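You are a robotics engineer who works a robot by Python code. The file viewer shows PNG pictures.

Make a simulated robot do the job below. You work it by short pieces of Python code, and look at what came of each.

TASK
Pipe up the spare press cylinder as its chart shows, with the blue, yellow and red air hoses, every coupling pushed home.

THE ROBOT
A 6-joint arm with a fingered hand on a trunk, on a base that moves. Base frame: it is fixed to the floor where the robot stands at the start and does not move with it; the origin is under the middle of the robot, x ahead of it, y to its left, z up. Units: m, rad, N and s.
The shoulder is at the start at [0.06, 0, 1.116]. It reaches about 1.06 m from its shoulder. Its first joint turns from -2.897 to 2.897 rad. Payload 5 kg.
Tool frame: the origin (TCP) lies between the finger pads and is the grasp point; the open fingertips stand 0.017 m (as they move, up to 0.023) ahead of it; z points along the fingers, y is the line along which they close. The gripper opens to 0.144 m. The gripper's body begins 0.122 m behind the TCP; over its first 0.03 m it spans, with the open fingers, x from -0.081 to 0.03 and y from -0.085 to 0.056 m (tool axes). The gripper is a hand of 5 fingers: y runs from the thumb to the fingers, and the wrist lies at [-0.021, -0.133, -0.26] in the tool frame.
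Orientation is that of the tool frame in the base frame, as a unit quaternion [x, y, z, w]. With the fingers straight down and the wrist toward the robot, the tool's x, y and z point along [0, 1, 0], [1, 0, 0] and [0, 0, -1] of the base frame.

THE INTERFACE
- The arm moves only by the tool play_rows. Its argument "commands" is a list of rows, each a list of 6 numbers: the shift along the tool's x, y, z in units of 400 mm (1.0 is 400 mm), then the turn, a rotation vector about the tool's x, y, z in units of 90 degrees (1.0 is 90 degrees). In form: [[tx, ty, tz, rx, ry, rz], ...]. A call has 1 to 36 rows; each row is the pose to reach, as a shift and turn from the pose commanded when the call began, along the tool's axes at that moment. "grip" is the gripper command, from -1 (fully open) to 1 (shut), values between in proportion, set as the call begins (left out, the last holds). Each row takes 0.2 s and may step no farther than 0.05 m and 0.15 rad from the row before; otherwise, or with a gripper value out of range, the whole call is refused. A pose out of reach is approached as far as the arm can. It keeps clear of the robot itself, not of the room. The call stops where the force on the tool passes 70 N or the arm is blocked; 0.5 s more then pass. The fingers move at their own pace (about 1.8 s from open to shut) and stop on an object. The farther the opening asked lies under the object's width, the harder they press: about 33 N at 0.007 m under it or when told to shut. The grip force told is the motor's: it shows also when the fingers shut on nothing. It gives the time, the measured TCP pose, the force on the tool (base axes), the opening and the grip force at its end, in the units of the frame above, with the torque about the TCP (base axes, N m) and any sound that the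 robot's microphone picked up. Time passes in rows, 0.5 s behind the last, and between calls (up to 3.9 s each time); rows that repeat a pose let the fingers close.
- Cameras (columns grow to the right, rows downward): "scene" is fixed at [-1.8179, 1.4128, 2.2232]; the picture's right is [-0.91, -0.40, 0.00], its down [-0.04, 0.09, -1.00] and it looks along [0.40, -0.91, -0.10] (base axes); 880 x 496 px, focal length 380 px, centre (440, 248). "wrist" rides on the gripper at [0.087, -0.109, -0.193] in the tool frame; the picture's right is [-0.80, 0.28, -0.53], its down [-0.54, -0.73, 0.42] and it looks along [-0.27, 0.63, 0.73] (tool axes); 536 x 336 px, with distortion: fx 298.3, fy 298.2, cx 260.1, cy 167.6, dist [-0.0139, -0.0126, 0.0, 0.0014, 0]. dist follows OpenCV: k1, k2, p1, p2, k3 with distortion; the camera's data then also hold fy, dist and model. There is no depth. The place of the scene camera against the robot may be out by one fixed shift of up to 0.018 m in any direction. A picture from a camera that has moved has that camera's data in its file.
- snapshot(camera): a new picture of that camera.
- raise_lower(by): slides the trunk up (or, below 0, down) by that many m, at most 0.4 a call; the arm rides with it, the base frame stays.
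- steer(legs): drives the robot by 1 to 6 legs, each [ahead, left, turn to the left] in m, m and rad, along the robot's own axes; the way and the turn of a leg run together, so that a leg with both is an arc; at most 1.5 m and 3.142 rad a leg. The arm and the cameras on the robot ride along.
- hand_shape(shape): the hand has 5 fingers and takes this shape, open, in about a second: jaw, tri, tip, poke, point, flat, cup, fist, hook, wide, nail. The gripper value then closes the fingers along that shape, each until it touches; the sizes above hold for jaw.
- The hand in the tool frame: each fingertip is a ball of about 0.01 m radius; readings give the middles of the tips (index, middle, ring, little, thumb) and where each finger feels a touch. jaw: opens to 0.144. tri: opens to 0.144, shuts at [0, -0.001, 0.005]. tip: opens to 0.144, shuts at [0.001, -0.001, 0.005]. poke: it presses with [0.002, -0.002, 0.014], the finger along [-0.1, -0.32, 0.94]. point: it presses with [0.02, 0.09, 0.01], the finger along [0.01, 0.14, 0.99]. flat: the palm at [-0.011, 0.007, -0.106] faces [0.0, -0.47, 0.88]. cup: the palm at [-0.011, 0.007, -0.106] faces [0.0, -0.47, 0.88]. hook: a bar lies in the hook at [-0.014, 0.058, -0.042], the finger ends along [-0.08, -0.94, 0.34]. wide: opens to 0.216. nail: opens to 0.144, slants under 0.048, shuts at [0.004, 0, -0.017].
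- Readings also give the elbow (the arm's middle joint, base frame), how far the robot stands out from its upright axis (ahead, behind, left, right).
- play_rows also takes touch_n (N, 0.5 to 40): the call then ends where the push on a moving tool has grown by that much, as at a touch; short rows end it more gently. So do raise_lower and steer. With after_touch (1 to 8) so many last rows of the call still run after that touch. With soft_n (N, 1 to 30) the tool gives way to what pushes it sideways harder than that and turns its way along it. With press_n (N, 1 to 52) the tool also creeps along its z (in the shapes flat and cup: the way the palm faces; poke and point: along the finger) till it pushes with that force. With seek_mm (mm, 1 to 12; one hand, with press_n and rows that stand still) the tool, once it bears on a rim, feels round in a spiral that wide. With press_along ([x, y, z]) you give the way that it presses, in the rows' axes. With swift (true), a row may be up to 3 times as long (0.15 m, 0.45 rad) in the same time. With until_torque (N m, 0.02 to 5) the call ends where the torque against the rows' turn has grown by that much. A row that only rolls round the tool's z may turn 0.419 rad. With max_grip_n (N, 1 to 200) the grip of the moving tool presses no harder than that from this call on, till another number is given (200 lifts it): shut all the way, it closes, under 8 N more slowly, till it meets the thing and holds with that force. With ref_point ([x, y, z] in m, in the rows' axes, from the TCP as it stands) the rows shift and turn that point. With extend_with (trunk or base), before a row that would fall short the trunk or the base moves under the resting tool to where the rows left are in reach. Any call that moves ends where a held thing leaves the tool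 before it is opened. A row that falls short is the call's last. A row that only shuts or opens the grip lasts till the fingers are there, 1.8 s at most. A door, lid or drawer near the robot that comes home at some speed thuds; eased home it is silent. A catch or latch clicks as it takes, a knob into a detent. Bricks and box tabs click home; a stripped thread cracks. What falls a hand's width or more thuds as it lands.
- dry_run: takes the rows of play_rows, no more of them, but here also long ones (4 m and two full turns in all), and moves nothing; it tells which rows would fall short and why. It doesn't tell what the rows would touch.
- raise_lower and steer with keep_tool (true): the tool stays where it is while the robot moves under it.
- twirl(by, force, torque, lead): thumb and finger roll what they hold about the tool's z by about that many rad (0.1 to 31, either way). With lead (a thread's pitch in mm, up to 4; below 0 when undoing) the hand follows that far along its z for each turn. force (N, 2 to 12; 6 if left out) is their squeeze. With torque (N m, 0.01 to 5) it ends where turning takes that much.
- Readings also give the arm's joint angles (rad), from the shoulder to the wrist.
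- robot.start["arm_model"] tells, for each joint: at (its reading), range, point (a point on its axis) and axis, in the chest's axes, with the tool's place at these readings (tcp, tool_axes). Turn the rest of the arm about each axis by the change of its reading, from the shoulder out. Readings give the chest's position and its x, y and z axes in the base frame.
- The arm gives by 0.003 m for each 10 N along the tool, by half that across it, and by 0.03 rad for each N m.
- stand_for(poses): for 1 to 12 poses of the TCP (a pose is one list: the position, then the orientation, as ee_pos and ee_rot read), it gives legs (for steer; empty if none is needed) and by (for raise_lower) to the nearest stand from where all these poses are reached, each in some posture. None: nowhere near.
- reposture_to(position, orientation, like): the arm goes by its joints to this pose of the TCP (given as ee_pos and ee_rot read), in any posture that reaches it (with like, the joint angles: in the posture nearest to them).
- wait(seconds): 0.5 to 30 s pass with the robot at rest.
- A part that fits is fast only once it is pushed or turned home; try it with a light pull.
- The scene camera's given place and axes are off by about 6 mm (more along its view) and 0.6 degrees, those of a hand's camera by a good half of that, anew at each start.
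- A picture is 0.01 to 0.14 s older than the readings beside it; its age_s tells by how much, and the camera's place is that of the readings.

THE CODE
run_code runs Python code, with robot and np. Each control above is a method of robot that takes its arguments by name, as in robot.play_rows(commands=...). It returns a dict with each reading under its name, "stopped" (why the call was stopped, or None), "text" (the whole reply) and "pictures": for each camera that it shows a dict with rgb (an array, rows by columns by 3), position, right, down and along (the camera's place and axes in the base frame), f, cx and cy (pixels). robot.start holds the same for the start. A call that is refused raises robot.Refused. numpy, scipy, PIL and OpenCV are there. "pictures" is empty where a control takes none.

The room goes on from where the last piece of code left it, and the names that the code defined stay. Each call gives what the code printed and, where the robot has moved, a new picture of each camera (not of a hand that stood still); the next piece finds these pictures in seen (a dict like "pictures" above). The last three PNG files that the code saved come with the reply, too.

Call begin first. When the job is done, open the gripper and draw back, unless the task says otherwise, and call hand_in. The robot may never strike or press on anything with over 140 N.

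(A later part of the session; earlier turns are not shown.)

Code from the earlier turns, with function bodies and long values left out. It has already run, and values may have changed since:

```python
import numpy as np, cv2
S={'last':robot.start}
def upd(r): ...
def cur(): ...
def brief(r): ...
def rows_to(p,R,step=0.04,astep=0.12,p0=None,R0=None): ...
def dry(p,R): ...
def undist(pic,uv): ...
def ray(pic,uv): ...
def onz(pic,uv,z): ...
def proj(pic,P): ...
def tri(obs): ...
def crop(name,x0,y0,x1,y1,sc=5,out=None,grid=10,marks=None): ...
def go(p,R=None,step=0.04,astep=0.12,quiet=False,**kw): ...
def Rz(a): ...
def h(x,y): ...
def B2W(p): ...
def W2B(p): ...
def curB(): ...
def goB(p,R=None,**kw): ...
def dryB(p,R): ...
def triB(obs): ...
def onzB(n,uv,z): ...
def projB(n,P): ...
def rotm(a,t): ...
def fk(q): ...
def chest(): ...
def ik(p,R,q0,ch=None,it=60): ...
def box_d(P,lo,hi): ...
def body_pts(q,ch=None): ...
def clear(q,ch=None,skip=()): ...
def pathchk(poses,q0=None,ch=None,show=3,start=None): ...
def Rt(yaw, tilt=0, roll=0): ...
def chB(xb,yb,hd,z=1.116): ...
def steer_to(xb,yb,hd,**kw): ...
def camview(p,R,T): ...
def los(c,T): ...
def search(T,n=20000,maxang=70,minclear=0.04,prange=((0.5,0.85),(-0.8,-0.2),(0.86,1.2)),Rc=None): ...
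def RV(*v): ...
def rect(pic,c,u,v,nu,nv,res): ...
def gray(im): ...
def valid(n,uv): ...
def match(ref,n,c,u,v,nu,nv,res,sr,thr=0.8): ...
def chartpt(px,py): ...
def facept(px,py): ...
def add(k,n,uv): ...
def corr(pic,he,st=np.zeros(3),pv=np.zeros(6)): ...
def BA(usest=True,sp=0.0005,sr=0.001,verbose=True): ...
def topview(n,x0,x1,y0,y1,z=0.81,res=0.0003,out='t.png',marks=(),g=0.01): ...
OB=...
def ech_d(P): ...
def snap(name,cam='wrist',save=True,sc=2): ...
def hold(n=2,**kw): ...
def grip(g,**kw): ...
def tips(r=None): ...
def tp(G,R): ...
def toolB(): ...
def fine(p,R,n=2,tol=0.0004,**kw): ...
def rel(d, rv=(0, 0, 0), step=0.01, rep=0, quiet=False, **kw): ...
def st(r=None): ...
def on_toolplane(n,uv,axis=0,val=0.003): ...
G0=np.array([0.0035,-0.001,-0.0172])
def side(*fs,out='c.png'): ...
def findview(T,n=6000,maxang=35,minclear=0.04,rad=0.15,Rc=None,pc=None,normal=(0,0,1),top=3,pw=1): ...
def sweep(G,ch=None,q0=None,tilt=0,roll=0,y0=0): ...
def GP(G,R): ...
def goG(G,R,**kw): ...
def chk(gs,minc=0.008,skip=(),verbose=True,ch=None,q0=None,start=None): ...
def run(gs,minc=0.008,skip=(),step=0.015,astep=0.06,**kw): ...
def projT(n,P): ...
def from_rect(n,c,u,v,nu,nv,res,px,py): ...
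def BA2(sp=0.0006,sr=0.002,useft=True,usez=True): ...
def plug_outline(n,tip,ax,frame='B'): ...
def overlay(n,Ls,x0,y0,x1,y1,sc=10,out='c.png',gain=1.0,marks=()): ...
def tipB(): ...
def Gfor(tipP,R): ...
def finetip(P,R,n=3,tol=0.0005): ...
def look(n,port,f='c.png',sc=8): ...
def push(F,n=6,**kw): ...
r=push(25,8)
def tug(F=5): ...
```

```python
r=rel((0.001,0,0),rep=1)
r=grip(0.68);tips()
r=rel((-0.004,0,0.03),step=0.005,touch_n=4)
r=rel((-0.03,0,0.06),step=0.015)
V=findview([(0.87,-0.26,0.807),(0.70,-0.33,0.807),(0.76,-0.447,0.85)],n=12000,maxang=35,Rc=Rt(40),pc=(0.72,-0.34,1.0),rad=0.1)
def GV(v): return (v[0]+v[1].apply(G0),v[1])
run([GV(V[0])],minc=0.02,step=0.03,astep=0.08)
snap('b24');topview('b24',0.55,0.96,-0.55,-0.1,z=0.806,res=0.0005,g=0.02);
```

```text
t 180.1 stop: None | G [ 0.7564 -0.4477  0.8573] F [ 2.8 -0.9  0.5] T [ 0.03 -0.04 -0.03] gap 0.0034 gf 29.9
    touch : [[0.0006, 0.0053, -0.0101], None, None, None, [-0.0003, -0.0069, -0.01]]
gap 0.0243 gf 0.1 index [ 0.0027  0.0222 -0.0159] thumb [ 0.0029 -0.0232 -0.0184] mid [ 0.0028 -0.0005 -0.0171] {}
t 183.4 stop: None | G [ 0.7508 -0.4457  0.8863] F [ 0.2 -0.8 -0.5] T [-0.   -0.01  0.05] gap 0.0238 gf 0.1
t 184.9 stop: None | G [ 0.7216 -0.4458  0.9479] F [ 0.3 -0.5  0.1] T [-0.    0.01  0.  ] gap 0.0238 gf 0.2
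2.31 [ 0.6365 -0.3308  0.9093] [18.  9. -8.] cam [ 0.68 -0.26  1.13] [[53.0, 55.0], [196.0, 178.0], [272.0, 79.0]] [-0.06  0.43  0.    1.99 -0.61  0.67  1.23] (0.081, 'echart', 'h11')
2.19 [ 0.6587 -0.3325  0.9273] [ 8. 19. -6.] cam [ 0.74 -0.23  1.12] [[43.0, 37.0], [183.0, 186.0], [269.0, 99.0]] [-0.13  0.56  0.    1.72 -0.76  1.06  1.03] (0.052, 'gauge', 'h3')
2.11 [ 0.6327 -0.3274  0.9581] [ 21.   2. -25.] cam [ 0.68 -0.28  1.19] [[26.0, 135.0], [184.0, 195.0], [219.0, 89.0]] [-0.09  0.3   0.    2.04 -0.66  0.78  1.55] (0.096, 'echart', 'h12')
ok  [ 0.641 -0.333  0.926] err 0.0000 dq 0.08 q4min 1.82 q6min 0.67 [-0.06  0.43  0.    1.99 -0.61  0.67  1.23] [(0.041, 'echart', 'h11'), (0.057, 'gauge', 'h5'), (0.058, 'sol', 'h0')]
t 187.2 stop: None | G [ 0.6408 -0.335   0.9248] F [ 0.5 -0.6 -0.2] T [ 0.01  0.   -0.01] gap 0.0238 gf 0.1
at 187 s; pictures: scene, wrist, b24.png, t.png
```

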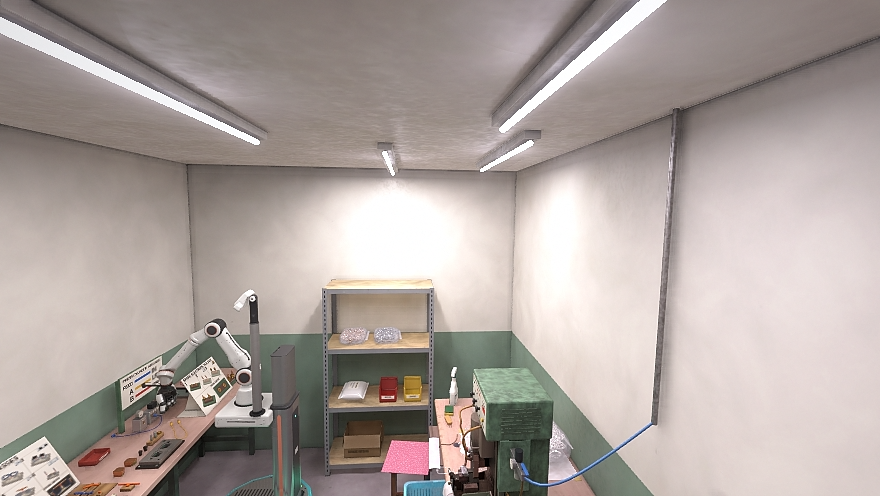

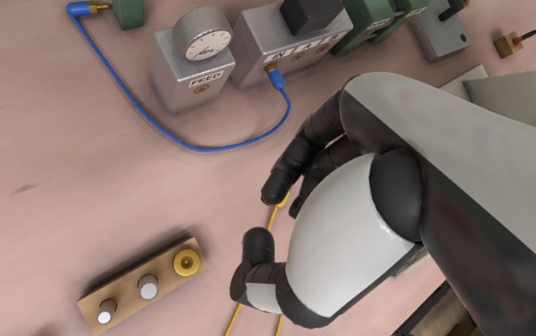

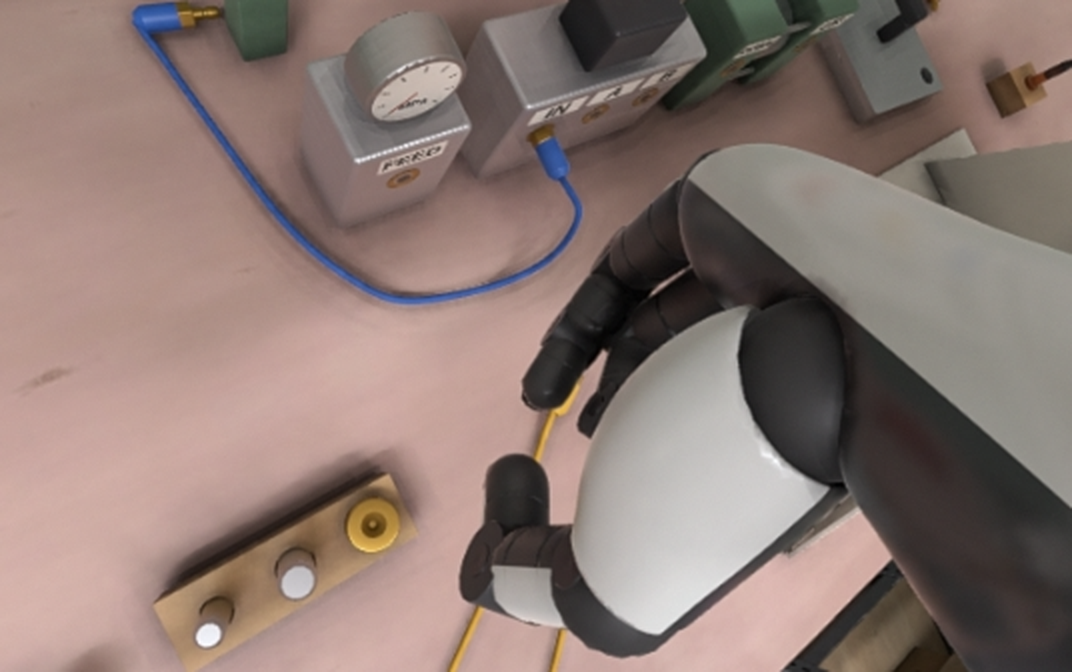

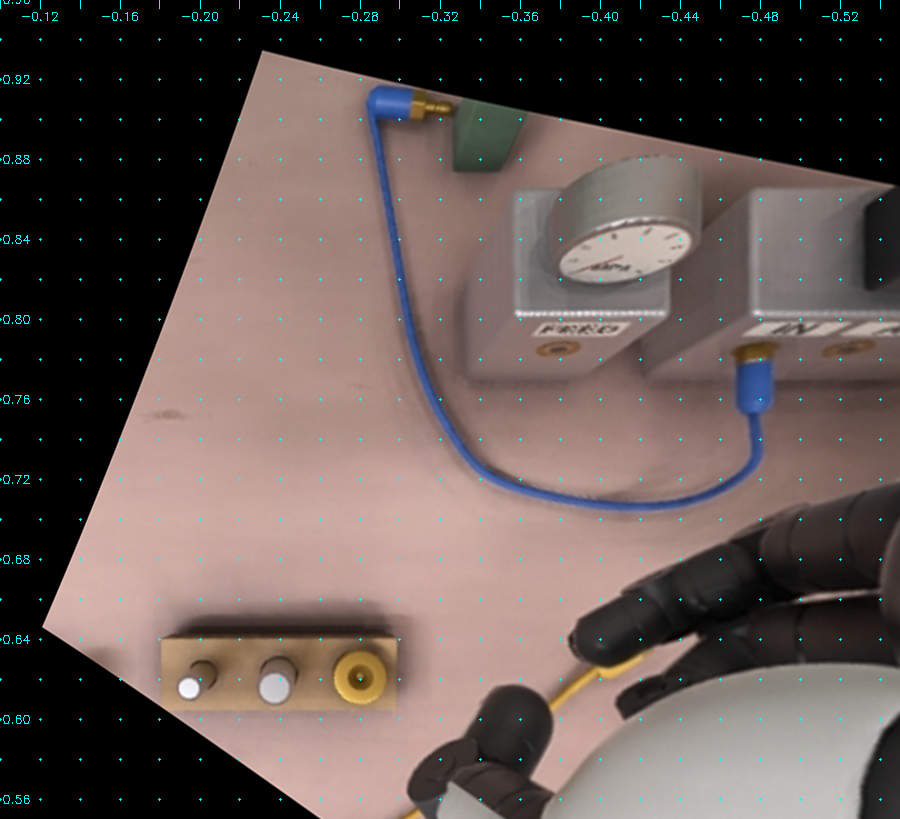

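```python
OB['postL']=([0.872,-0.354,0.8],[0.902,-0.324,1.168]);OB['wood']=([0.604,-0.30,0.8],[0.643,-0.18,0.822]);OB['pIN']=([0.735,-0.455,0.842],[0.772,-0.44,0.858])
R=Rt(5,10);Gp=np.array([0.743,-0.3265,0])
tips(grip(0.76))
run([(Gp+[-0.02,0.02,0.90],R),(Gp+[0,0,0.835],R)],minc=0.008,step=0.02)
snap('b25',save=False);topview('b25',0.68,0.82,-0.40,-0.26,z=0.803,res=0.0002,marks=[Gp]);print(toolB()[0]+R.apply(G0))
chk([(Gp+[0,0,0.811],R)],skip=('bench',))
```

```text
gap 0.016 gf 0.0 index [ 0.0037  0.0184 -0.0155] thumb [ 0.0025 -0.0192 -0.0182] mid [ 0.0031 -0.0004 -0.0169] {}
ok  [ 0.723 -0.306  0.9  ] err 0.0000 dq 0.12 q4min 1.70 q6min 0.68 [-0.31  0.71  0.    1.7  -1.18  1.08  2.15] [(0.035, 'gauge', 'h3'), (0.037, 'feed', 'h2'), (0.073, 'studs', 'h5')]
ok  [ 0.743 -0.326  0.835] err 0.0000 dq 0.04 q4min 1.61 q6min 1.00 [-0.26  0.87  0.    1.61 -1.22  1.    2.22] [(0.008, 'feed', 'h3'), (0.015, 'gauge', 'h4'), (0.024, 'bench', 'h1')]
t 190.8 stop: None | G [ 0.7222 -0.3058  0.9009] F [ 0.6  0.3 -0.8] T [0.02 0.01 0.  ] gap 0.0164 gf 0.1
t 192.1 stop: None | G [ 0.7438 -0.3267  0.8345] F [ 0.  -1.5  0.8] T [ 0.01 -0.03  0.01] gap 0.0164 gf 0.1
[ 0.745  -0.3266  0.8349]
ok  [ 0.743 -0.326  0.811] err 0.0000 dq 0.03 q4min 1.59 q6min 0.98 [-0.26  0.92  0.    1.59 -1.23  0.98  2.26] [(0.008, 'feed', 'h3'), (0.015, 'gauge', 'h4'), (0.033, 'valve', 'h3')]
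at 192 s; pictures: scene, wrist, t.png
```

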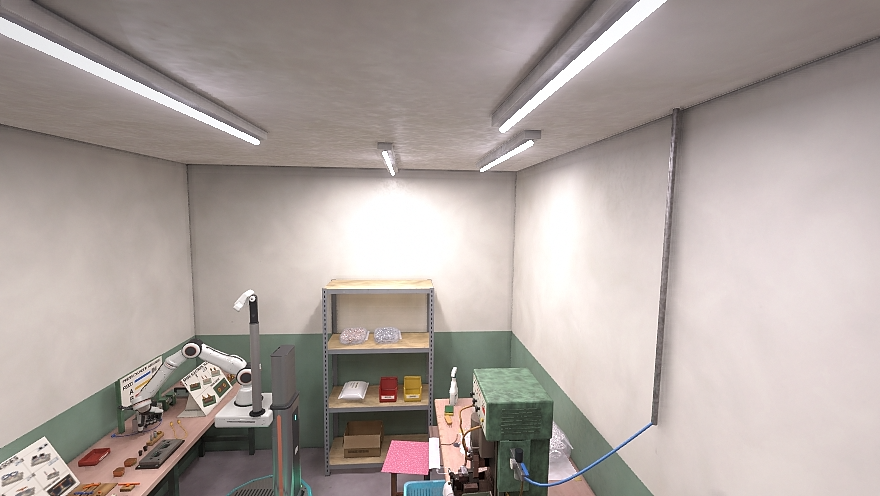

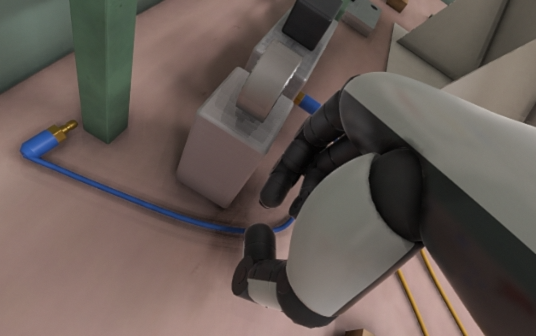

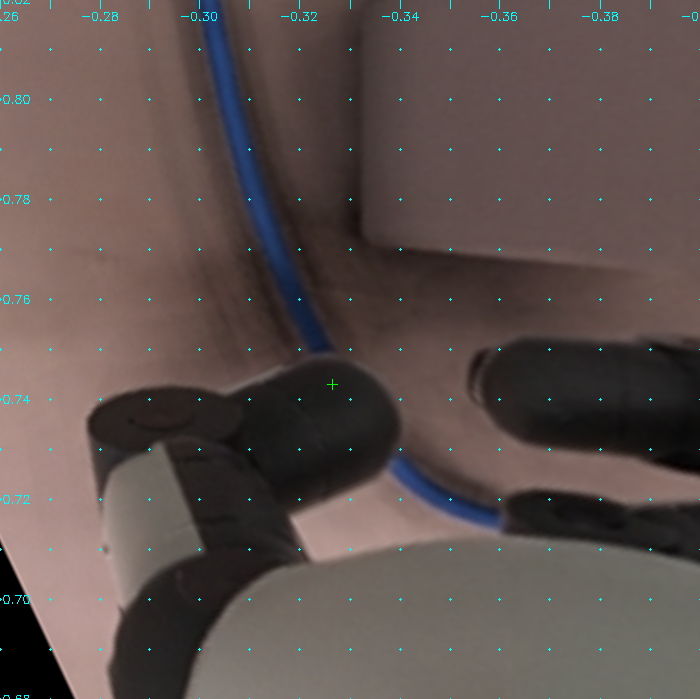

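```python
def down_axis(): return list(curB()[1].inv().apply([0,0,-1]))
def pinch(dz=-0.03,F=5):
    r=rel((0,0,dz),step=0.003,touch_n=2.5);tips()
    assert curB()[0][2]+curB()[1].apply(G0)[2]<0.8155,'stopped high'
    r=hold(4,press_n=3,press_along=down_axis())
    r=hold(8,press_n=3,press_along=down_axis(),grip=1.0,max_grip_n=F);st(r);tips()
r=rel((-0.003,0,0),quiet=True)
pinch()
r=rel((-0.004,0.004,0.014),step=0.004)
snap('b26',save=False);crop('b26',190,150,330,300,5,out='a.png')
run([((0.715,-0.28,0.845),Rt(5,10))],touch_n=4)
snap('b27')
```

```text
t 195.1 stop: stopped in row 10: the force on the tool changed by as much as was asked; the commanded pose now lies on the row's line, as far along as the tool got | G [ 0.7429 -0.3252  0.8115] F [ 0.2 -0.2  1.3] T [ 0.04 -0.02 -0.01] gap 0.0174 gf 0.1
    touch : [None, None, None, None, [-0.0021, -0.0108, -0.0074]]
    stopped in row 10 : the force on the tool changed by as much as was asked; the commanded pose now lies on the row's line, as far along as the tool got
gap 0.0174 gf 0.1 index [ 0.0037  0.0184 -0.0155] thumb [ 0.0035 -0.0197 -0.0179] mid [ 0.0036 -0.0006 -0.0167] {'touch': [None, None, None, None, [-0.0021, -0.0108, -0.0074]]}
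t 198.2 stop: None | G [ 0.742  -0.325   0.8118] F [0.2 0.8 2.8] T [-0.01  0.03 -0.02] gap 0.0 gf 5.2
    mean force : [-0.05, 0.1, 3.28]
    touch : [[0.004, 0.007, -0.006], None, None, None, [-0.0018, -0.004, -0.0075]]
gap 0.0 gf 5.2 index [ 0.0058  0.0073 -0.0157] thumb [ 0.0043 -0.0127 -0.0174] mid [ 0.005  -0.0027 -0.0165] {'touch': [[0.004, 0.007, -0.006], None, None, None, [-0.0018, -0.004, -0.0075]]}
t 199.5 stop: None | G [ 0.7373 -0.3206  0.8234] F [-0.  -0.1  0.1] T [-0.02  0.01  0.05] gap 0.0 gf 2.7
ok  [ 0.715 -0.28   0.845] err 0.0000 dq 0.03 q4min 1.64 q6min 1.01 [-0.36  0.82  0.    1.68 -1.19  1.04  2.27] [(0.02, 'bench', 'h1'), (0.021, 'feed', 'h3'), (0.028, 'gauge', 'h4')]
t 202.0 stop: None | G [ 0.7158 -0.2808  0.8463] F [-0.6 -0.9  0.9] T [0.   0.01 0.01] gap 0.0 gf 3.1
at 202 s; pictures: scene, wrist, a.png, b27.png
```

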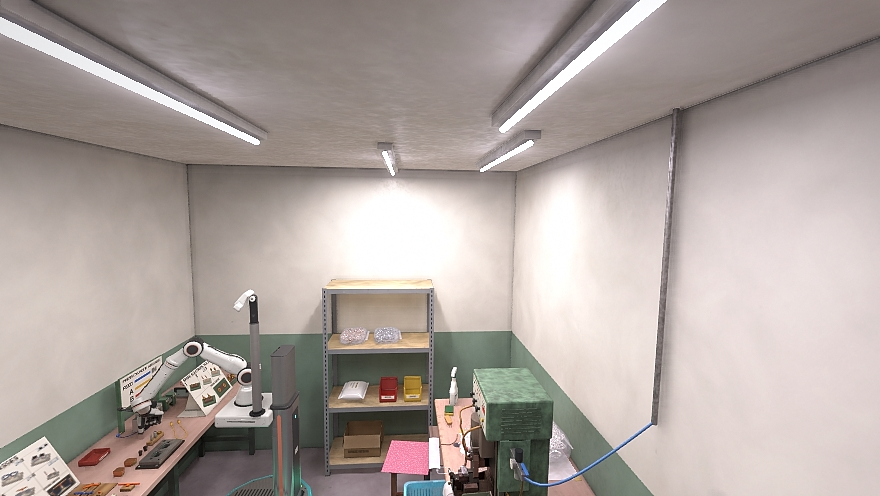

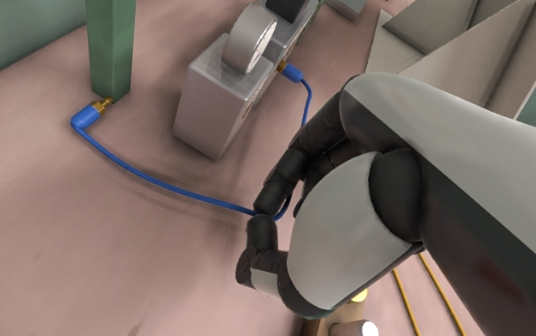

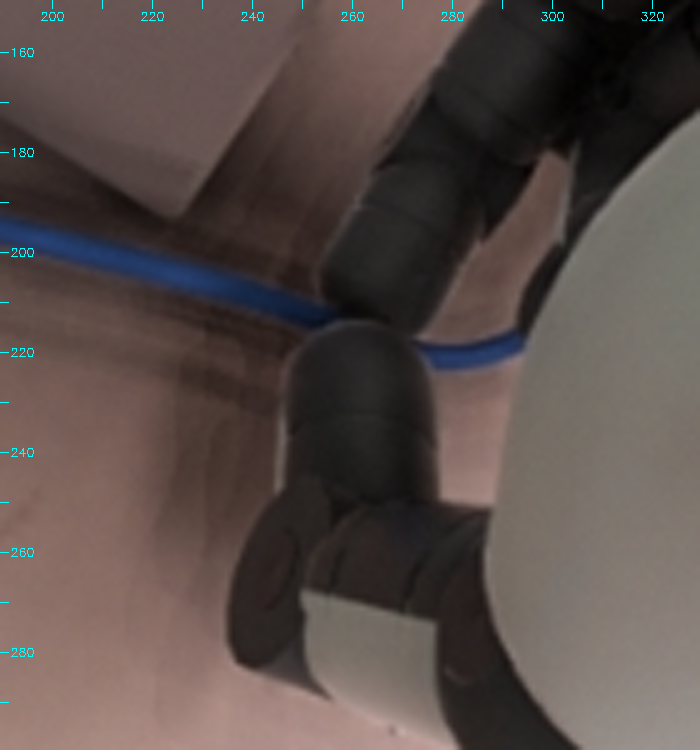

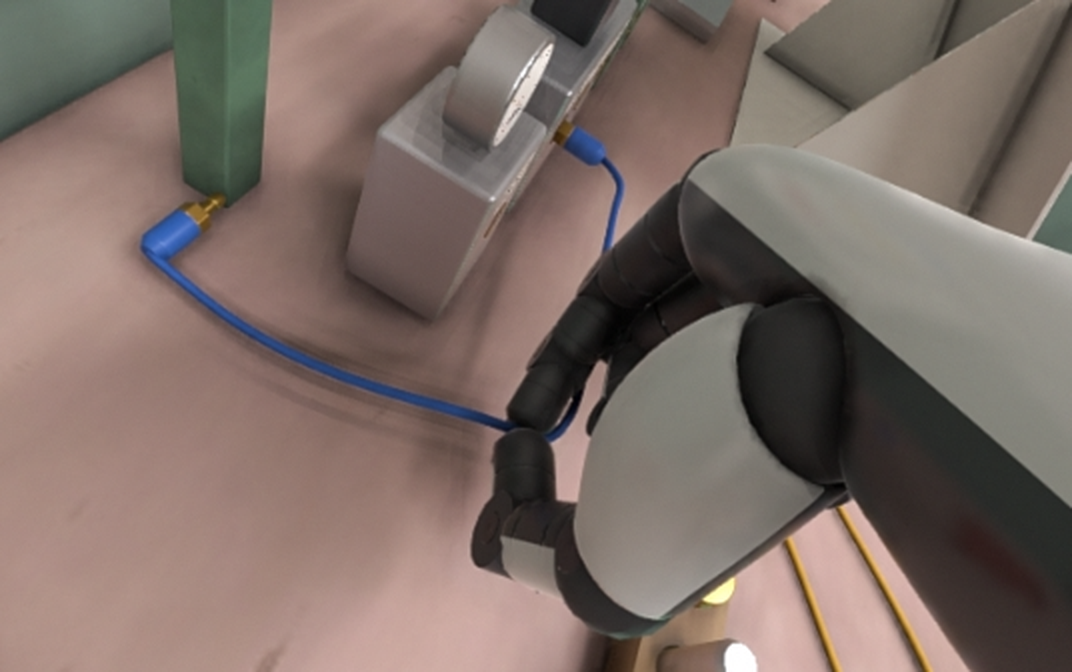

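```python
run([((0.70,-0.235,0.872),Rt(0,5))],touch_n=4)
snap('b28',sc=1)
run([((0.695,-0.19,0.875),Rt(-10,5))],touch_n=4)
snap('b29',sc=1);side('b28.png','b29.png')
```

```text
ok  [ 0.7   -0.235  0.872] err 0.0000 dq 0.08 q4min 1.56 q6min 1.12 [-0.43  0.83  0.    1.56 -1.07  1.28  2.09] [(0.036, 'studs', 'h10'), (0.043, 'bush', 'h9'), (0.043, 'feed', 'h3')]
t 203.3 stop stopped in row 2: the force on the tool changed by as much as was asked; the commanded pose now lies on the row's line, as far along as the tool got pos [0.7561, 0.0957, 0.8328] rot [0.957, 0.279, 0.071, -0.021] F [3.1, -2.0, -0.4] T [0.06, 0.04, 0.07] gap 0.0 gf 4.2 q [-0.365, 0.817, 0.0, 1.656, -1.162, 1.086, 2.217]
    joints allow a turn about the tool's z of : [2.094, -1.222]
    stopped in row 2 : the force on the tool changed by as much as was asked; the commanded pose now lies on the row's line, as far along as the tool got
t 203.3 stop: stopped in row 2: the force on the tool changed by as much as was asked; the commanded pose now lies on the row's line, as far along as the tool got | G [ 0.7119 -0.2731  0.8503] F [ 1.8 -3.2 -0.4] T [0.07 0.01 0.07] gap 0.0 gf 4.2
    stopped in row 2 : the force on the tool changed by as much as was asked; the commanded pose now lies on the row's line, as far along as the tool got
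Traceback (most recent call last):
  File "code59", line 1, in <module>
    run([((0.70,-0.235,0.872),Rt(0,5))],touch_n=4)
    ~~~^^^^^^^^^^^^^^^^^^^^^^^^^^^^^^^^^^^^^^^^^^^
  File "code46", line 18, in run
    assert not r['stopped'] and not any('out of reach' in k for k in r),'stopped'
           ^^^^^^^^^^^^^^^^^^^^^^^^^^^^^^^^^^^^^^^^^^^^^^^^^^^^^^^^^^^^
AssertionError: stopped
at 203 s; pictures: scene, wrist
```

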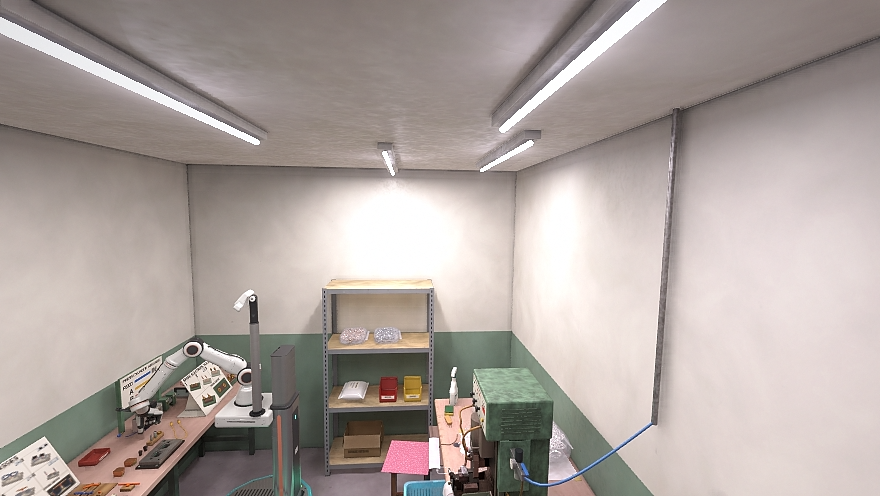

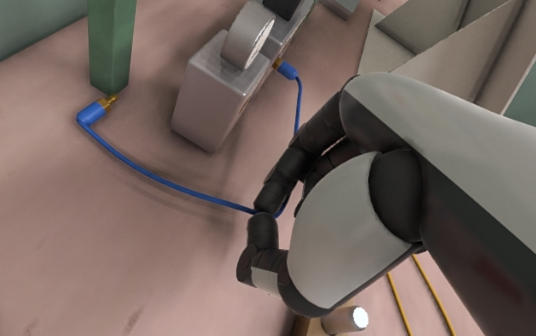

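```python
r=rel((0,-0.006,0),rep=1)
r=hold(3,max_grip_n=1.5,grip=1.0);st(r)
run([((0.712,-0.279,0.862),Rt(45,5))],touch_n=3)
snap('b28',sc=1)
r=goG((0.705,-0.24,0.865),Rt(45,5),step=0.005,touch_n=3.5)
snap('b29',sc=1);side('b28.png','b29.png')
```

```text
t 204.4 stop: None | G [ 0.7124 -0.2774  0.8492] F [-0.5 -1.7  0.3] T [0.05 0.02 0.01] gap 0.0 gf 3.4
t 205.5 stop: None | G [ 0.7124 -0.2776  0.8493] F [ 0.2 -1.3 -0.1] T [-0.01 -0.03  0.01] gap 0.0 gf 1.4
    mean force : [0.78, -0.77, 0.01]
ok  [ 0.712 -0.279  0.862] err 0.0000 dq 0.04 q4min 1.68 q6min 0.59 [-0.27  0.65  0.    1.93 -1.51  0.59  2.11] [(0.012, 'feed', 'h3'), (0.019, 'gauge', 'h3'), (0.03, 'studs', 'h6')]
t 208.7 stop: None | G [ 0.7116 -0.28    0.8627] F [-0.3 -0.1 -1.3] T [-0.01 -0.04  0.02] gap 0.0 gf 1.4
t 210.4 stop stopped in row 5: the force on the tool changed by as much as was asked; the commanded pose now lies on the row's line, as far along as the tool got pos [0.7537, 0.0984, 0.8464] rot [0.802, 0.596, 0.037, -0.028] F [1.8, -2.4, 0.1] T [0.04, 0.05, -0.02] gap 0.0 gf 1.3 q [-0.284, 0.649, 0.0, 1.932, -1.501, 0.593, 2.115]
    joints allow a turn about the tool's z of : [2.967, -0.349]
    stopped in row 5 : the force on the tool changed by as much as was asked; the commanded pose now lies on the row's line, as far along as the tool got
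t 210.4 stop: stopped in row 5: the force on the tool changed by as much as was asked; the commanded pose now lies on the row's line, as far along as the tool got | G [ 0.7109 -0.2686  0.8639] F [ 0.4 -3.   0.1] T [ 0.06  0.03 -0.02] gap 0.0 gf 1.3
    stopped in row 5 : the force on the tool changed by as much as was asked; the commanded pose now lies on the row's line, as far along as the tool got
at 210 s; pictures: scene, wrist, c.png
```

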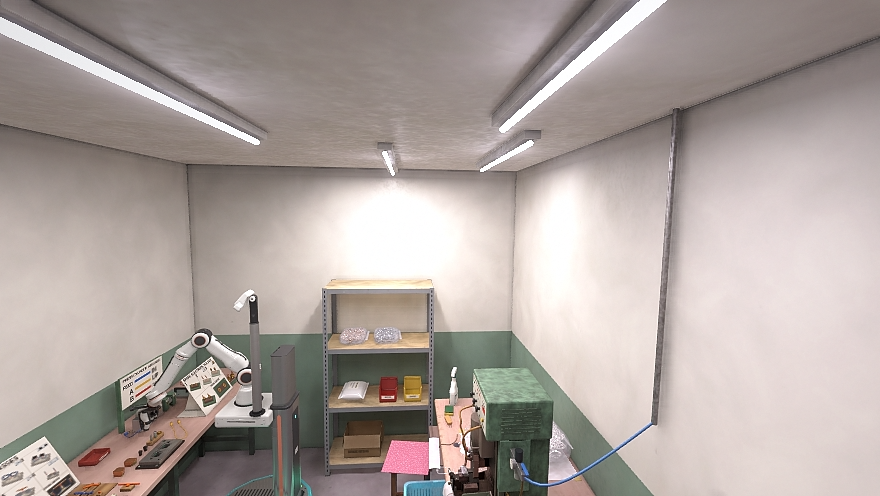

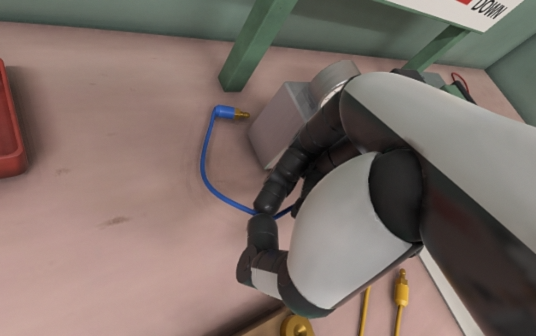

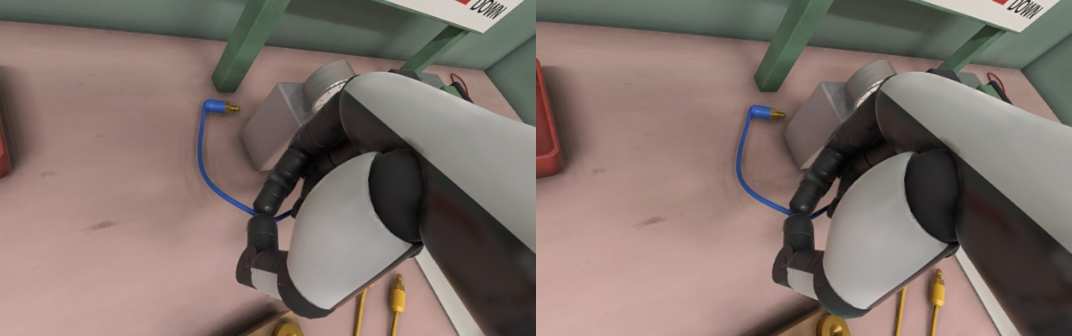

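```python
run([((0.70,-0.281,0.866),Rt(45,5)),((0.678,-0.288,0.866),Rt(50,5))],touch_n=4)
r=grip(0.76,max_grip_n=200)
run([((0.68,-0.29,0.91),Rt(45,5))])
snap('b30');topview('b30',0.62,0.92,-0.42,-0.12,z=0.803,res=0.0004,g=0.01);
```

```text
ok  [ 0.7   -0.281  0.866] err 0.0000 dq 0.02 q4min 1.95 q6min 0.58 [-0.27  0.62  0.    1.97 -1.53  0.58  2.14] [(0.02, 'feed', 'h3'), (0.024, 'studs', 'h6'), (0.026, 'gauge', 'h3')]
ok  [ 0.678 -0.288  0.866] err 0.0000 dq 0.09 q4min 2.02 q6min 0.51 [-0.24  0.57  0.    2.07 -1.69  0.51  2.25] [(0.014, 'studs', 'h5'), (0.025, 'bush', 'h1'), (0.029, 'feed', 'h3')]
t 211.5 stop: None | G [ 0.6991 -0.2811  0.8653] F [ 0.6 -0.2  0.2] T [0.07 0.01 0.  ] gap 0.0 gf 1.2
t 212.9 stop: None | G [ 0.6793 -0.2878  0.8678] F [-0.1  0.5 -1.2] T [-0.01  0.02 -0.01] gap 0.0 gf 1.4
ok  [ 0.68 -0.29  0.91] err 0.0000 dq 0.13 q4min 2.06 q6min 0.55 [-0.26  0.48  0.    2.06 -1.44  0.59  2.02] [(0.035, 'studs', 'h5'), (0.042, 'gauge', 'h3'), (0.046, 'bush', 'h1')]
t 215.1 stop: None | G [ 0.6786 -0.2912  0.9081] F [-0.6  0.4 -0.4] T [0.01 0.02 0.  ] gap 0.0179 gf 0.1
at 215 s; pictures: scene, wrist, b30.png, t.png
```

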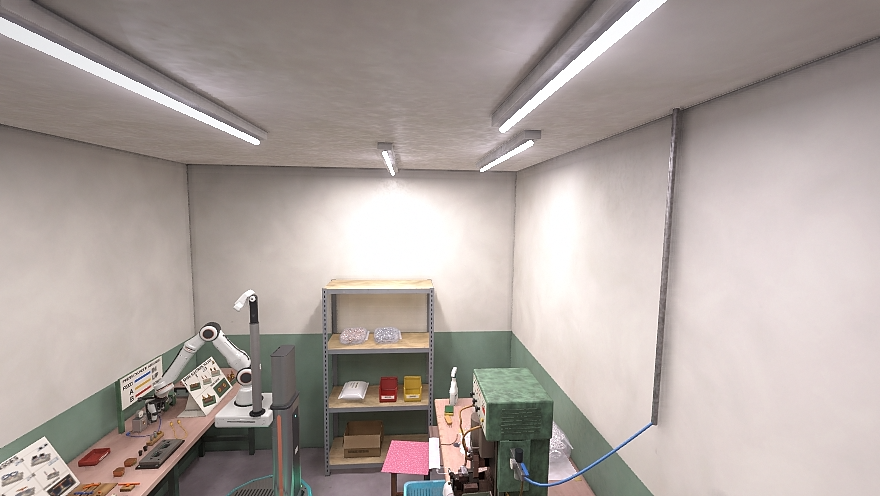

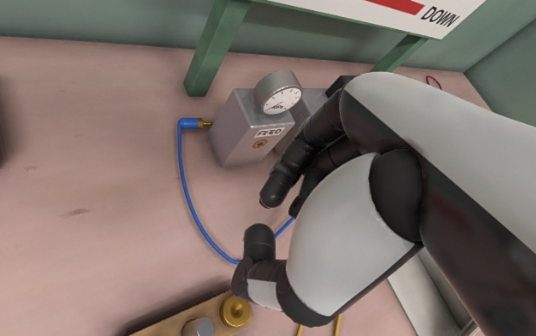

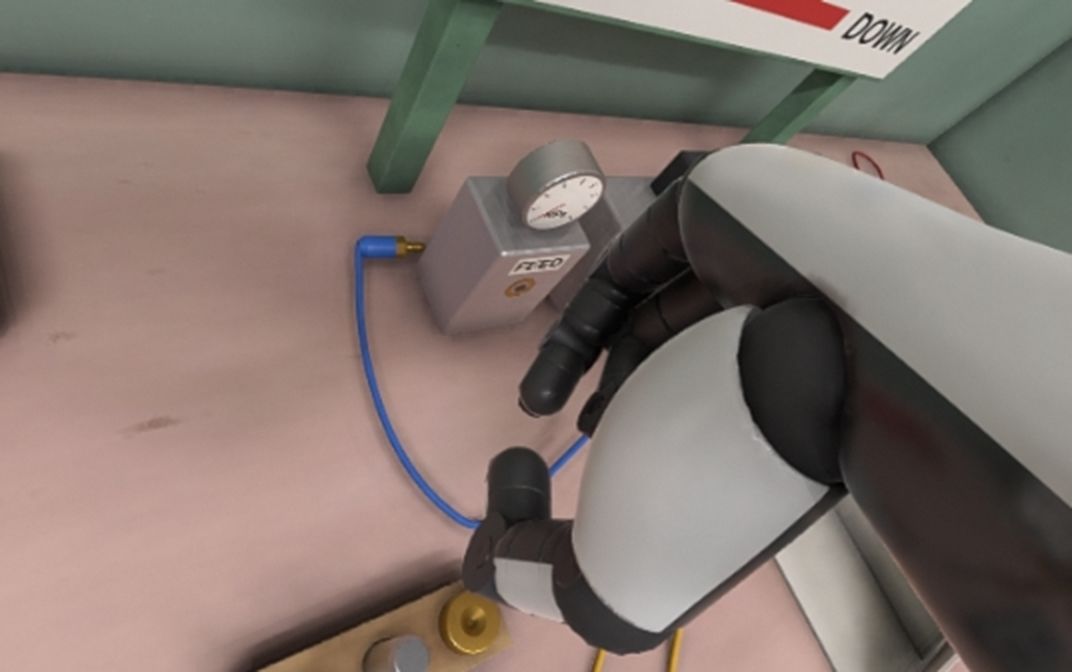

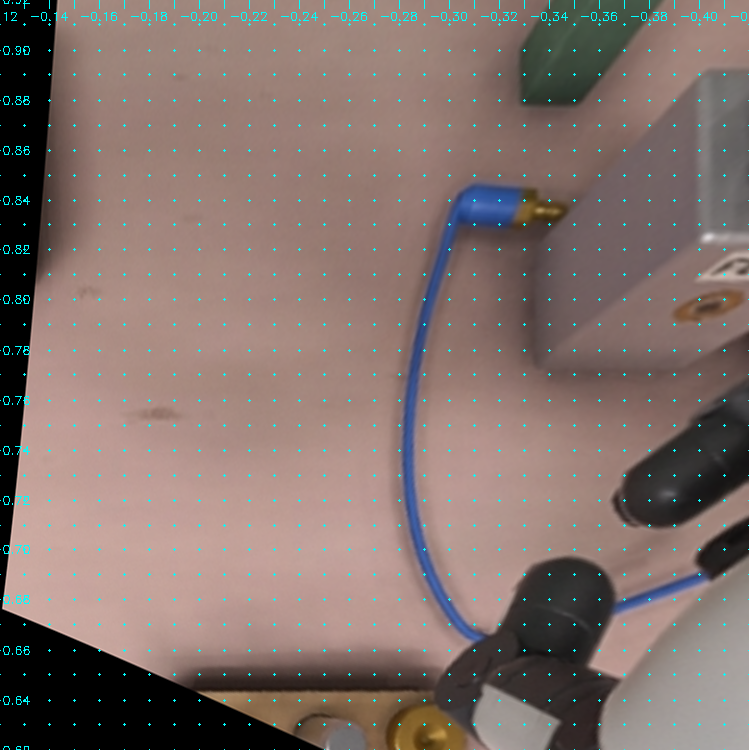

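```python
R=Rt(-8,10);Gp=np.array([0.752,-0.284,0])
run([(Gp+[-0.02,0.01,0.89],R),(Gp+[0,0,0.835],R)],minc=0.005,step=0.02)
print(toolB()[0]+R.apply(G0))
pinch()
r=rel((0,0.004,0.012),step=0.004)
run([((0.765,-0.225,0.83),Rt(0,10))],touch_n=4)
snap('b31')
```

```text
ok  [ 0.732 -0.274  0.89 ] err 0.0000 dq 0.04 q4min 1.48 q6min 0.63 [-0.36  0.84  0.    1.48 -1.1   1.32  2.15] [(0.038, 'feed', 'h2'), (0.039, 'gauge', 'h3'), (0.052, 'studs', 'h5')]
ok  [ 0.752 -0.284  0.835] err 0.0000 dq 0.05 q4min 1.38 q6min 1.27 [-0.34  0.98  0.    1.38 -1.11  1.27  2.19] [(0.012, 'feed', 'h3'), (0.017, 'gauge', 'h4'), (0.024, 'bench', 'h1')]
t 218.8 stop: None | G [ 0.7306 -0.2723  0.8923] F [ 0.9 -1.1  0.8] T [-0.01 -0.    0.06] gap 0.0179 gf 0.2
t 219.9 stop: None | G [ 0.7526 -0.2842  0.8338] F [-0.4  0.1  0.2] T [-0.02 -0.04  0.  ] gap 0.0179 gf 0.1
[ 0.7531 -0.2849  0.8336]
t 222.3 stop: stopped in row 10: the force on the tool changed by as much as was asked; the commanded pose now lies on the row's line, as far along as the tool got | G [ 0.7549 -0.2842  0.8115] F [ 0.5 -0.1  0.4] T [-0.   -0.01 -0.01] gap 0.0184 gf 0.1
    touch : [None, None, None, None, [-0.0022, -0.0107, -0.0075]]
    stopped in row 10 : the force on the tool changed by as much as was asked; the commanded pose now lies on the row's line, as far along as the tool got
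gap 0.0184 gf 0.1 index [ 0.0037  0.0194 -0.0164] thumb [ 0.0024 -0.0201 -0.018 ] mid [ 0.003  -0.0003 -0.0172] {'touch': [None, None, None, None, [-0.0022, -0.0107, -0.0075]]}
t 225.7 stop: None | G [ 0.7541 -0.2862  0.8109] F [-0.9  0.7  2.1] T [ 0.02 -0.02  0.05] gap 0.0 gf 5.3
    mean force : [-0.52, -0.22, 3.38]
    touch : [[0.0031, 0.0047, -0.0071], None, None, None, [-0.0015, -0.0023, -0.0067]]
gap 0.0 gf 5.3 index [ 0.0058  0.0063 -0.015 ] thumb [ 0.0035 -0.0118 -0.0169] mid [ 0.0046 -0.0027 -0.0159] {'touch': [[0.0031, 0.0047, -0.0071], None, None, None, [-0.0015, -0.0023, -0.0067]]}
t 226.9 stop: None | G [ 0.7556 -0.2811  0.8226] F [-0.1  0.7 -0.1] T [ 0.02 -0.   -0.01] gap 0.0 gf 3.2
ok  [ 0.765 -0.225  0.83 ] err 0.0000 dq 0.03 q4min 1.33 q6min 1.25 [-0.42  1.02  0.    1.33 -1.12  1.25  2.14] [(0.008, 'feed', 'h3'), (0.014, 'bench', 'h1'), (0.02, 'gauge', 'h3')]
t 229.7 stop: None | G [ 0.7639 -0.2261  0.8297] F [-0.1 -0.4  0.1] T [ 0.04  0.03 -0.01] gap 0.0 gf 2.8
at 230 s; pictures: scene, wrist, b31.png
```

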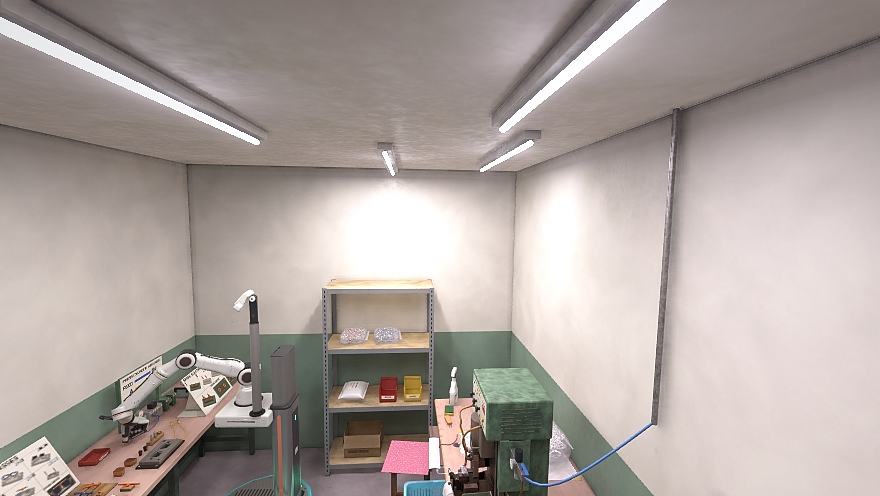

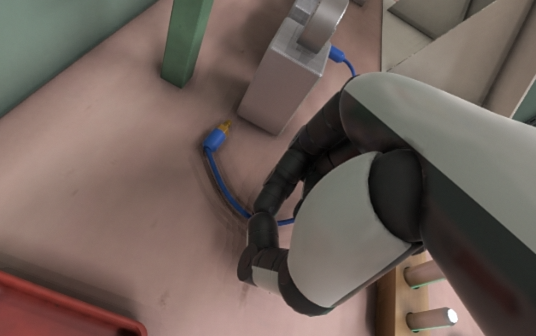

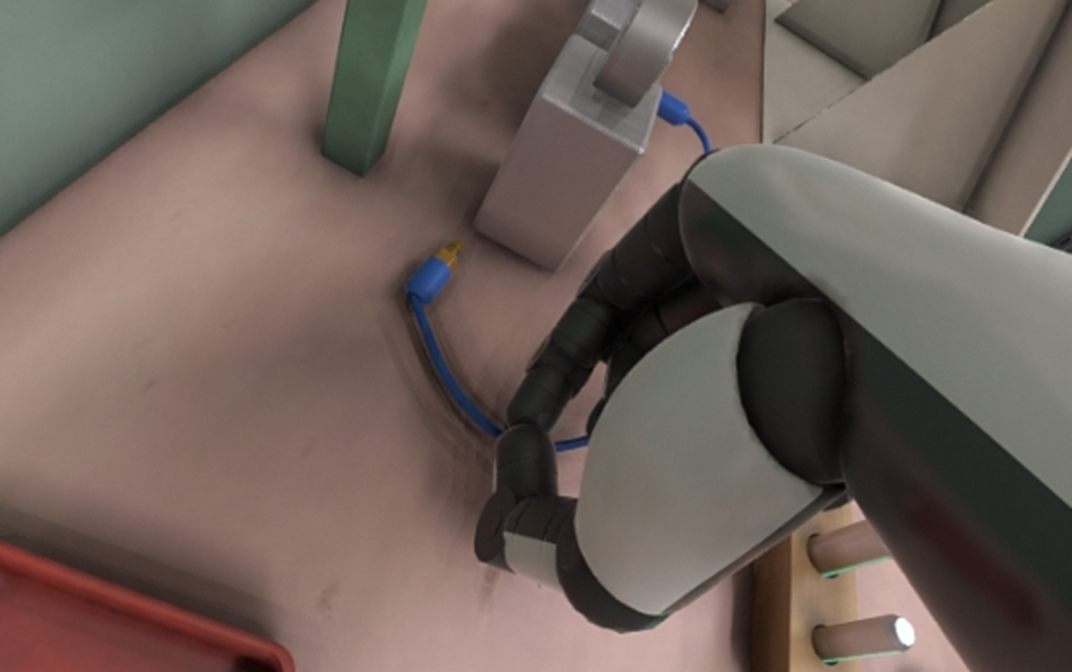

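```python
run([((0.735,-0.205,0.85),Rt(25,5)),((0.70,-0.205,0.866),Rt(45,5))],touch_n=4)
snap('b32');topview('b32',0.66,0.88,-0.36,-0.10,z=0.807,res=0.0004,g=0.01);
```

```text
ok  [ 0.735 -0.205  0.85 ] err 0.0000 dq 0.04 q4min 1.38 q6min 0.97 [-0.44  0.83  0.    1.61 -1.2   0.97  2.01] [(0.021, 'bench', 'h1'), (0.038, 'studs', 'h10'), (0.04, 'feed', 'h3')]
ok  [ 0.7   -0.205  0.866] err 0.0000 dq 0.05 q4min 1.66 q6min 0.68 [-0.41  0.66  0.    1.89 -1.41  0.68  2.08] [(0.032, 'studs', 'h5'), (0.042, 'bench', 'h1'), (0.051, 'wood', 'h5')]
t 232.0 stop: None | G [ 0.7332 -0.2048  0.8509] F [-0.2  0.7 -0.5] T [ 0.01 -0.   -0.01] gap 0.0 gf 2.8
t 234.0 stop: None | G [ 0.7009 -0.2027  0.8652] F [ 0.7  0.9 -0.5] T [-0.   -0.01 -0.04] gap 0.0 gf 3.5
at 234 s; pictures: scene, wrist, b32.png, t.png
```

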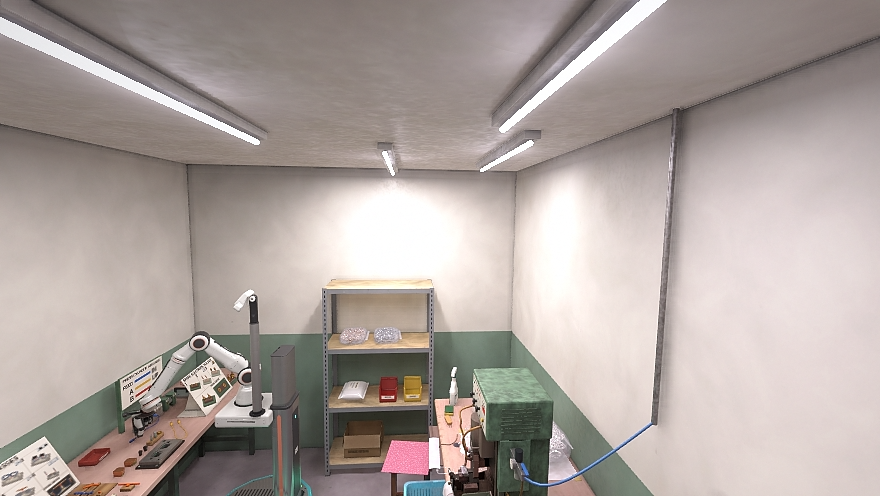

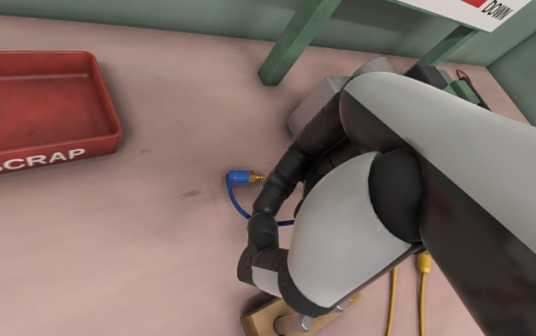

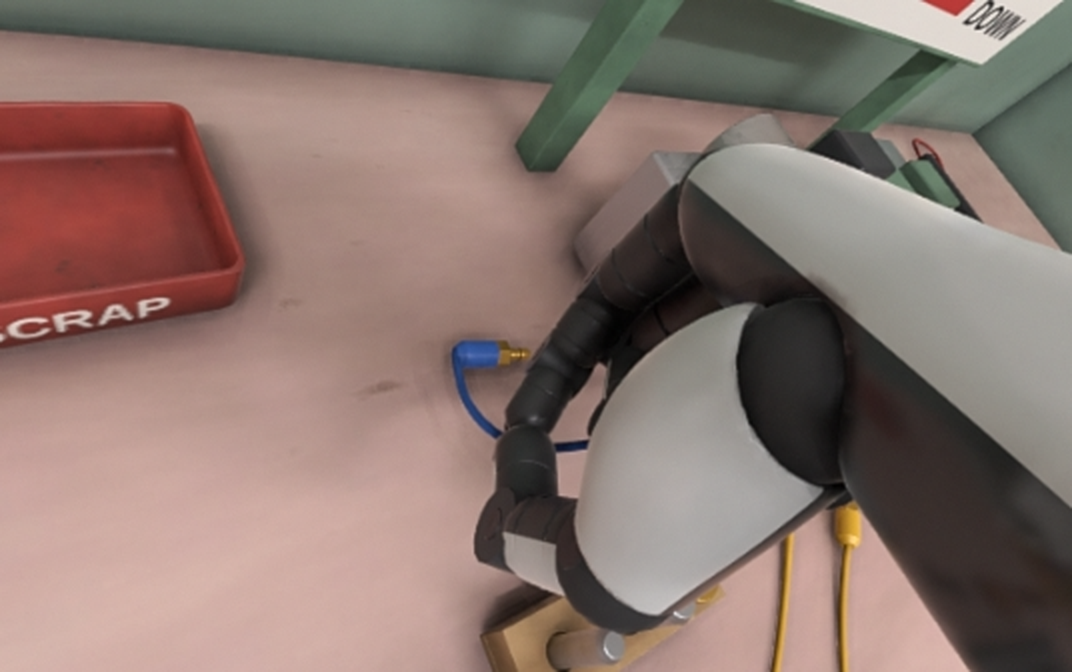

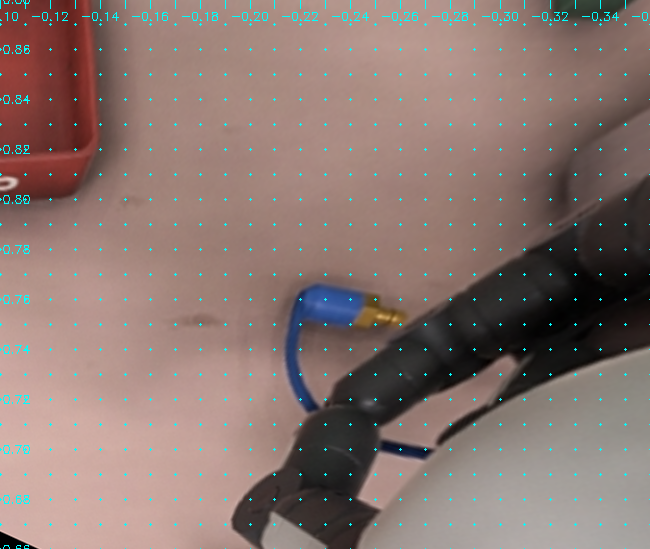

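```python
run([((0.725,-0.225,0.945),Rt(40,5))],touch_n=4)
r=hold(4)
snap('b33',sc=1);snap('s7','scene',save=False);crop('s7',100,390,170,460,8,out='b.png')
```

```text
ok  [ 0.725 -0.225  0.945] err 0.0000 dq 0.06 q4min 1.82 q6min 0.71 [-0.38  0.55  0.    1.82 -1.2   0.82  1.79] [(0.044, 'studs', 'h5'), (0.067, 'wood', 'h5'), (0.07, 'bench', 'h1')]
t 237.8 stop: None | G [ 0.7263 -0.2268  0.9446] F [-0.  -0.2 -0.5] T [-0.01  0.02 -0.01] gap 0.0 gf 3.0
at 239 s; pictures: scene, wrist, b33.png, b.png
```

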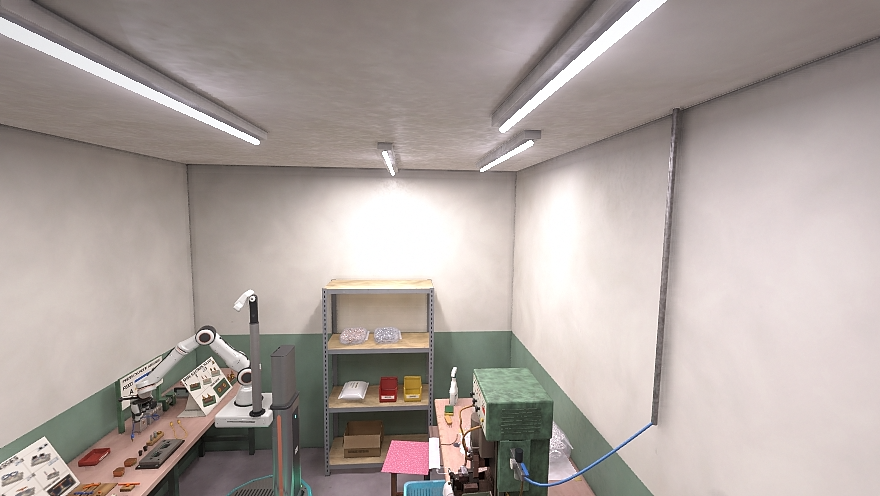

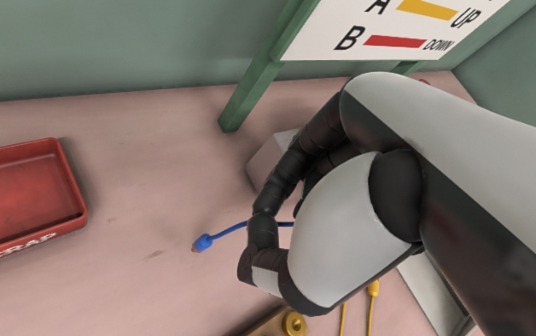

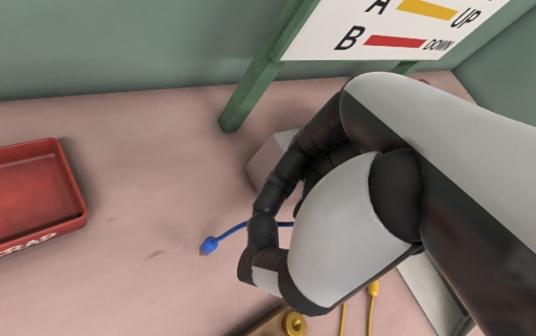

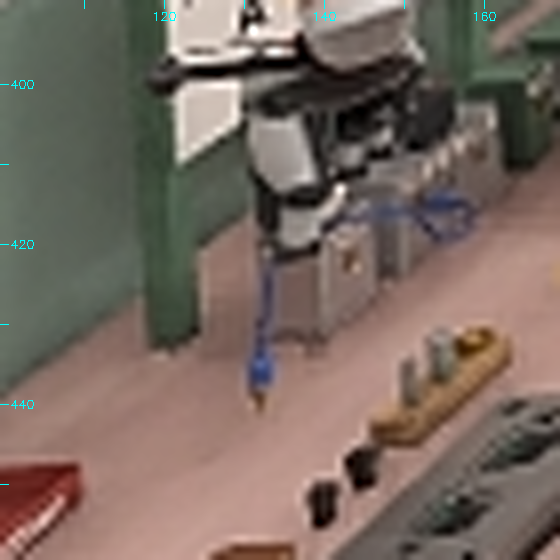

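```python
run([((0.775,-0.24,0.94),Rt(25,5))],touch_n=4)
r=upd(robot.wait(seconds=3))
snap('b33',sc=1)
run([((0.755,-0.24,0.905),Rt(20,5)),((0.70,-0.24,0.868),Rt(10,0))],touch_n=4)
snap('b34',sc=1);side('b33.png','b34.png');topview('b34',0.66,0.88,-0.36,-0.10,z=0.807,res=0.0004,g=0.01);
```

```text
ok  [ 0.775 -0.24   0.94 ] err 0.0000 dq 0.06 q4min 1.53 q6min 0.85 [-0.36  0.73  0.    1.53 -1.13  1.07  1.74] [(0.046, 'gauge', 'h3'), (0.054, 'pchart', 'h3'), (0.064, 'postL', 'h3')]
t 243.9 stop: None | G [ 0.7732 -0.2399  0.94  ] F [-0.4 -0.3 -0.1] T [-0.02  0.01  0.01] gap 0.0 gf 3.2
ok  [ 0.755 -0.24   0.905] err 0.0000 dq 0.06 q4min 1.55 q6min 1.08 [-0.38  0.77  0.    1.56 -1.14  1.08  1.87] [(0.033, 'gauge', 'h3'), (0.053, 'feed', 'h2'), (0.066, 'pchart', 'h3')]
ok  [ 0.7   -0.24   0.868] err 0.0000 dq 0.04 q4min 1.57 q6min 1.12 [-0.41  0.81  0.    1.58 -1.09  1.22  1.92] [(0.035, 'gauge', 'h3'), (0.044, 'feed', 'h3'), (0.046, 'studs', 'h9')]
t 248.9 stop: None | G [ 0.7549 -0.2396  0.9064] F [ 0.1 -0.6 -1. ] T [0.01 0.02 0.  ] gap 0.0 gf 3.4
t 252.1 stop: None | G [ 0.6998 -0.2398  0.8657] F [ 0.4  0.  -0.5] T [-0.01 -0.    0.01] gap 0.0 gf 3.1
at 252 s; pictures: scene, wrist, c.png, t.png
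```

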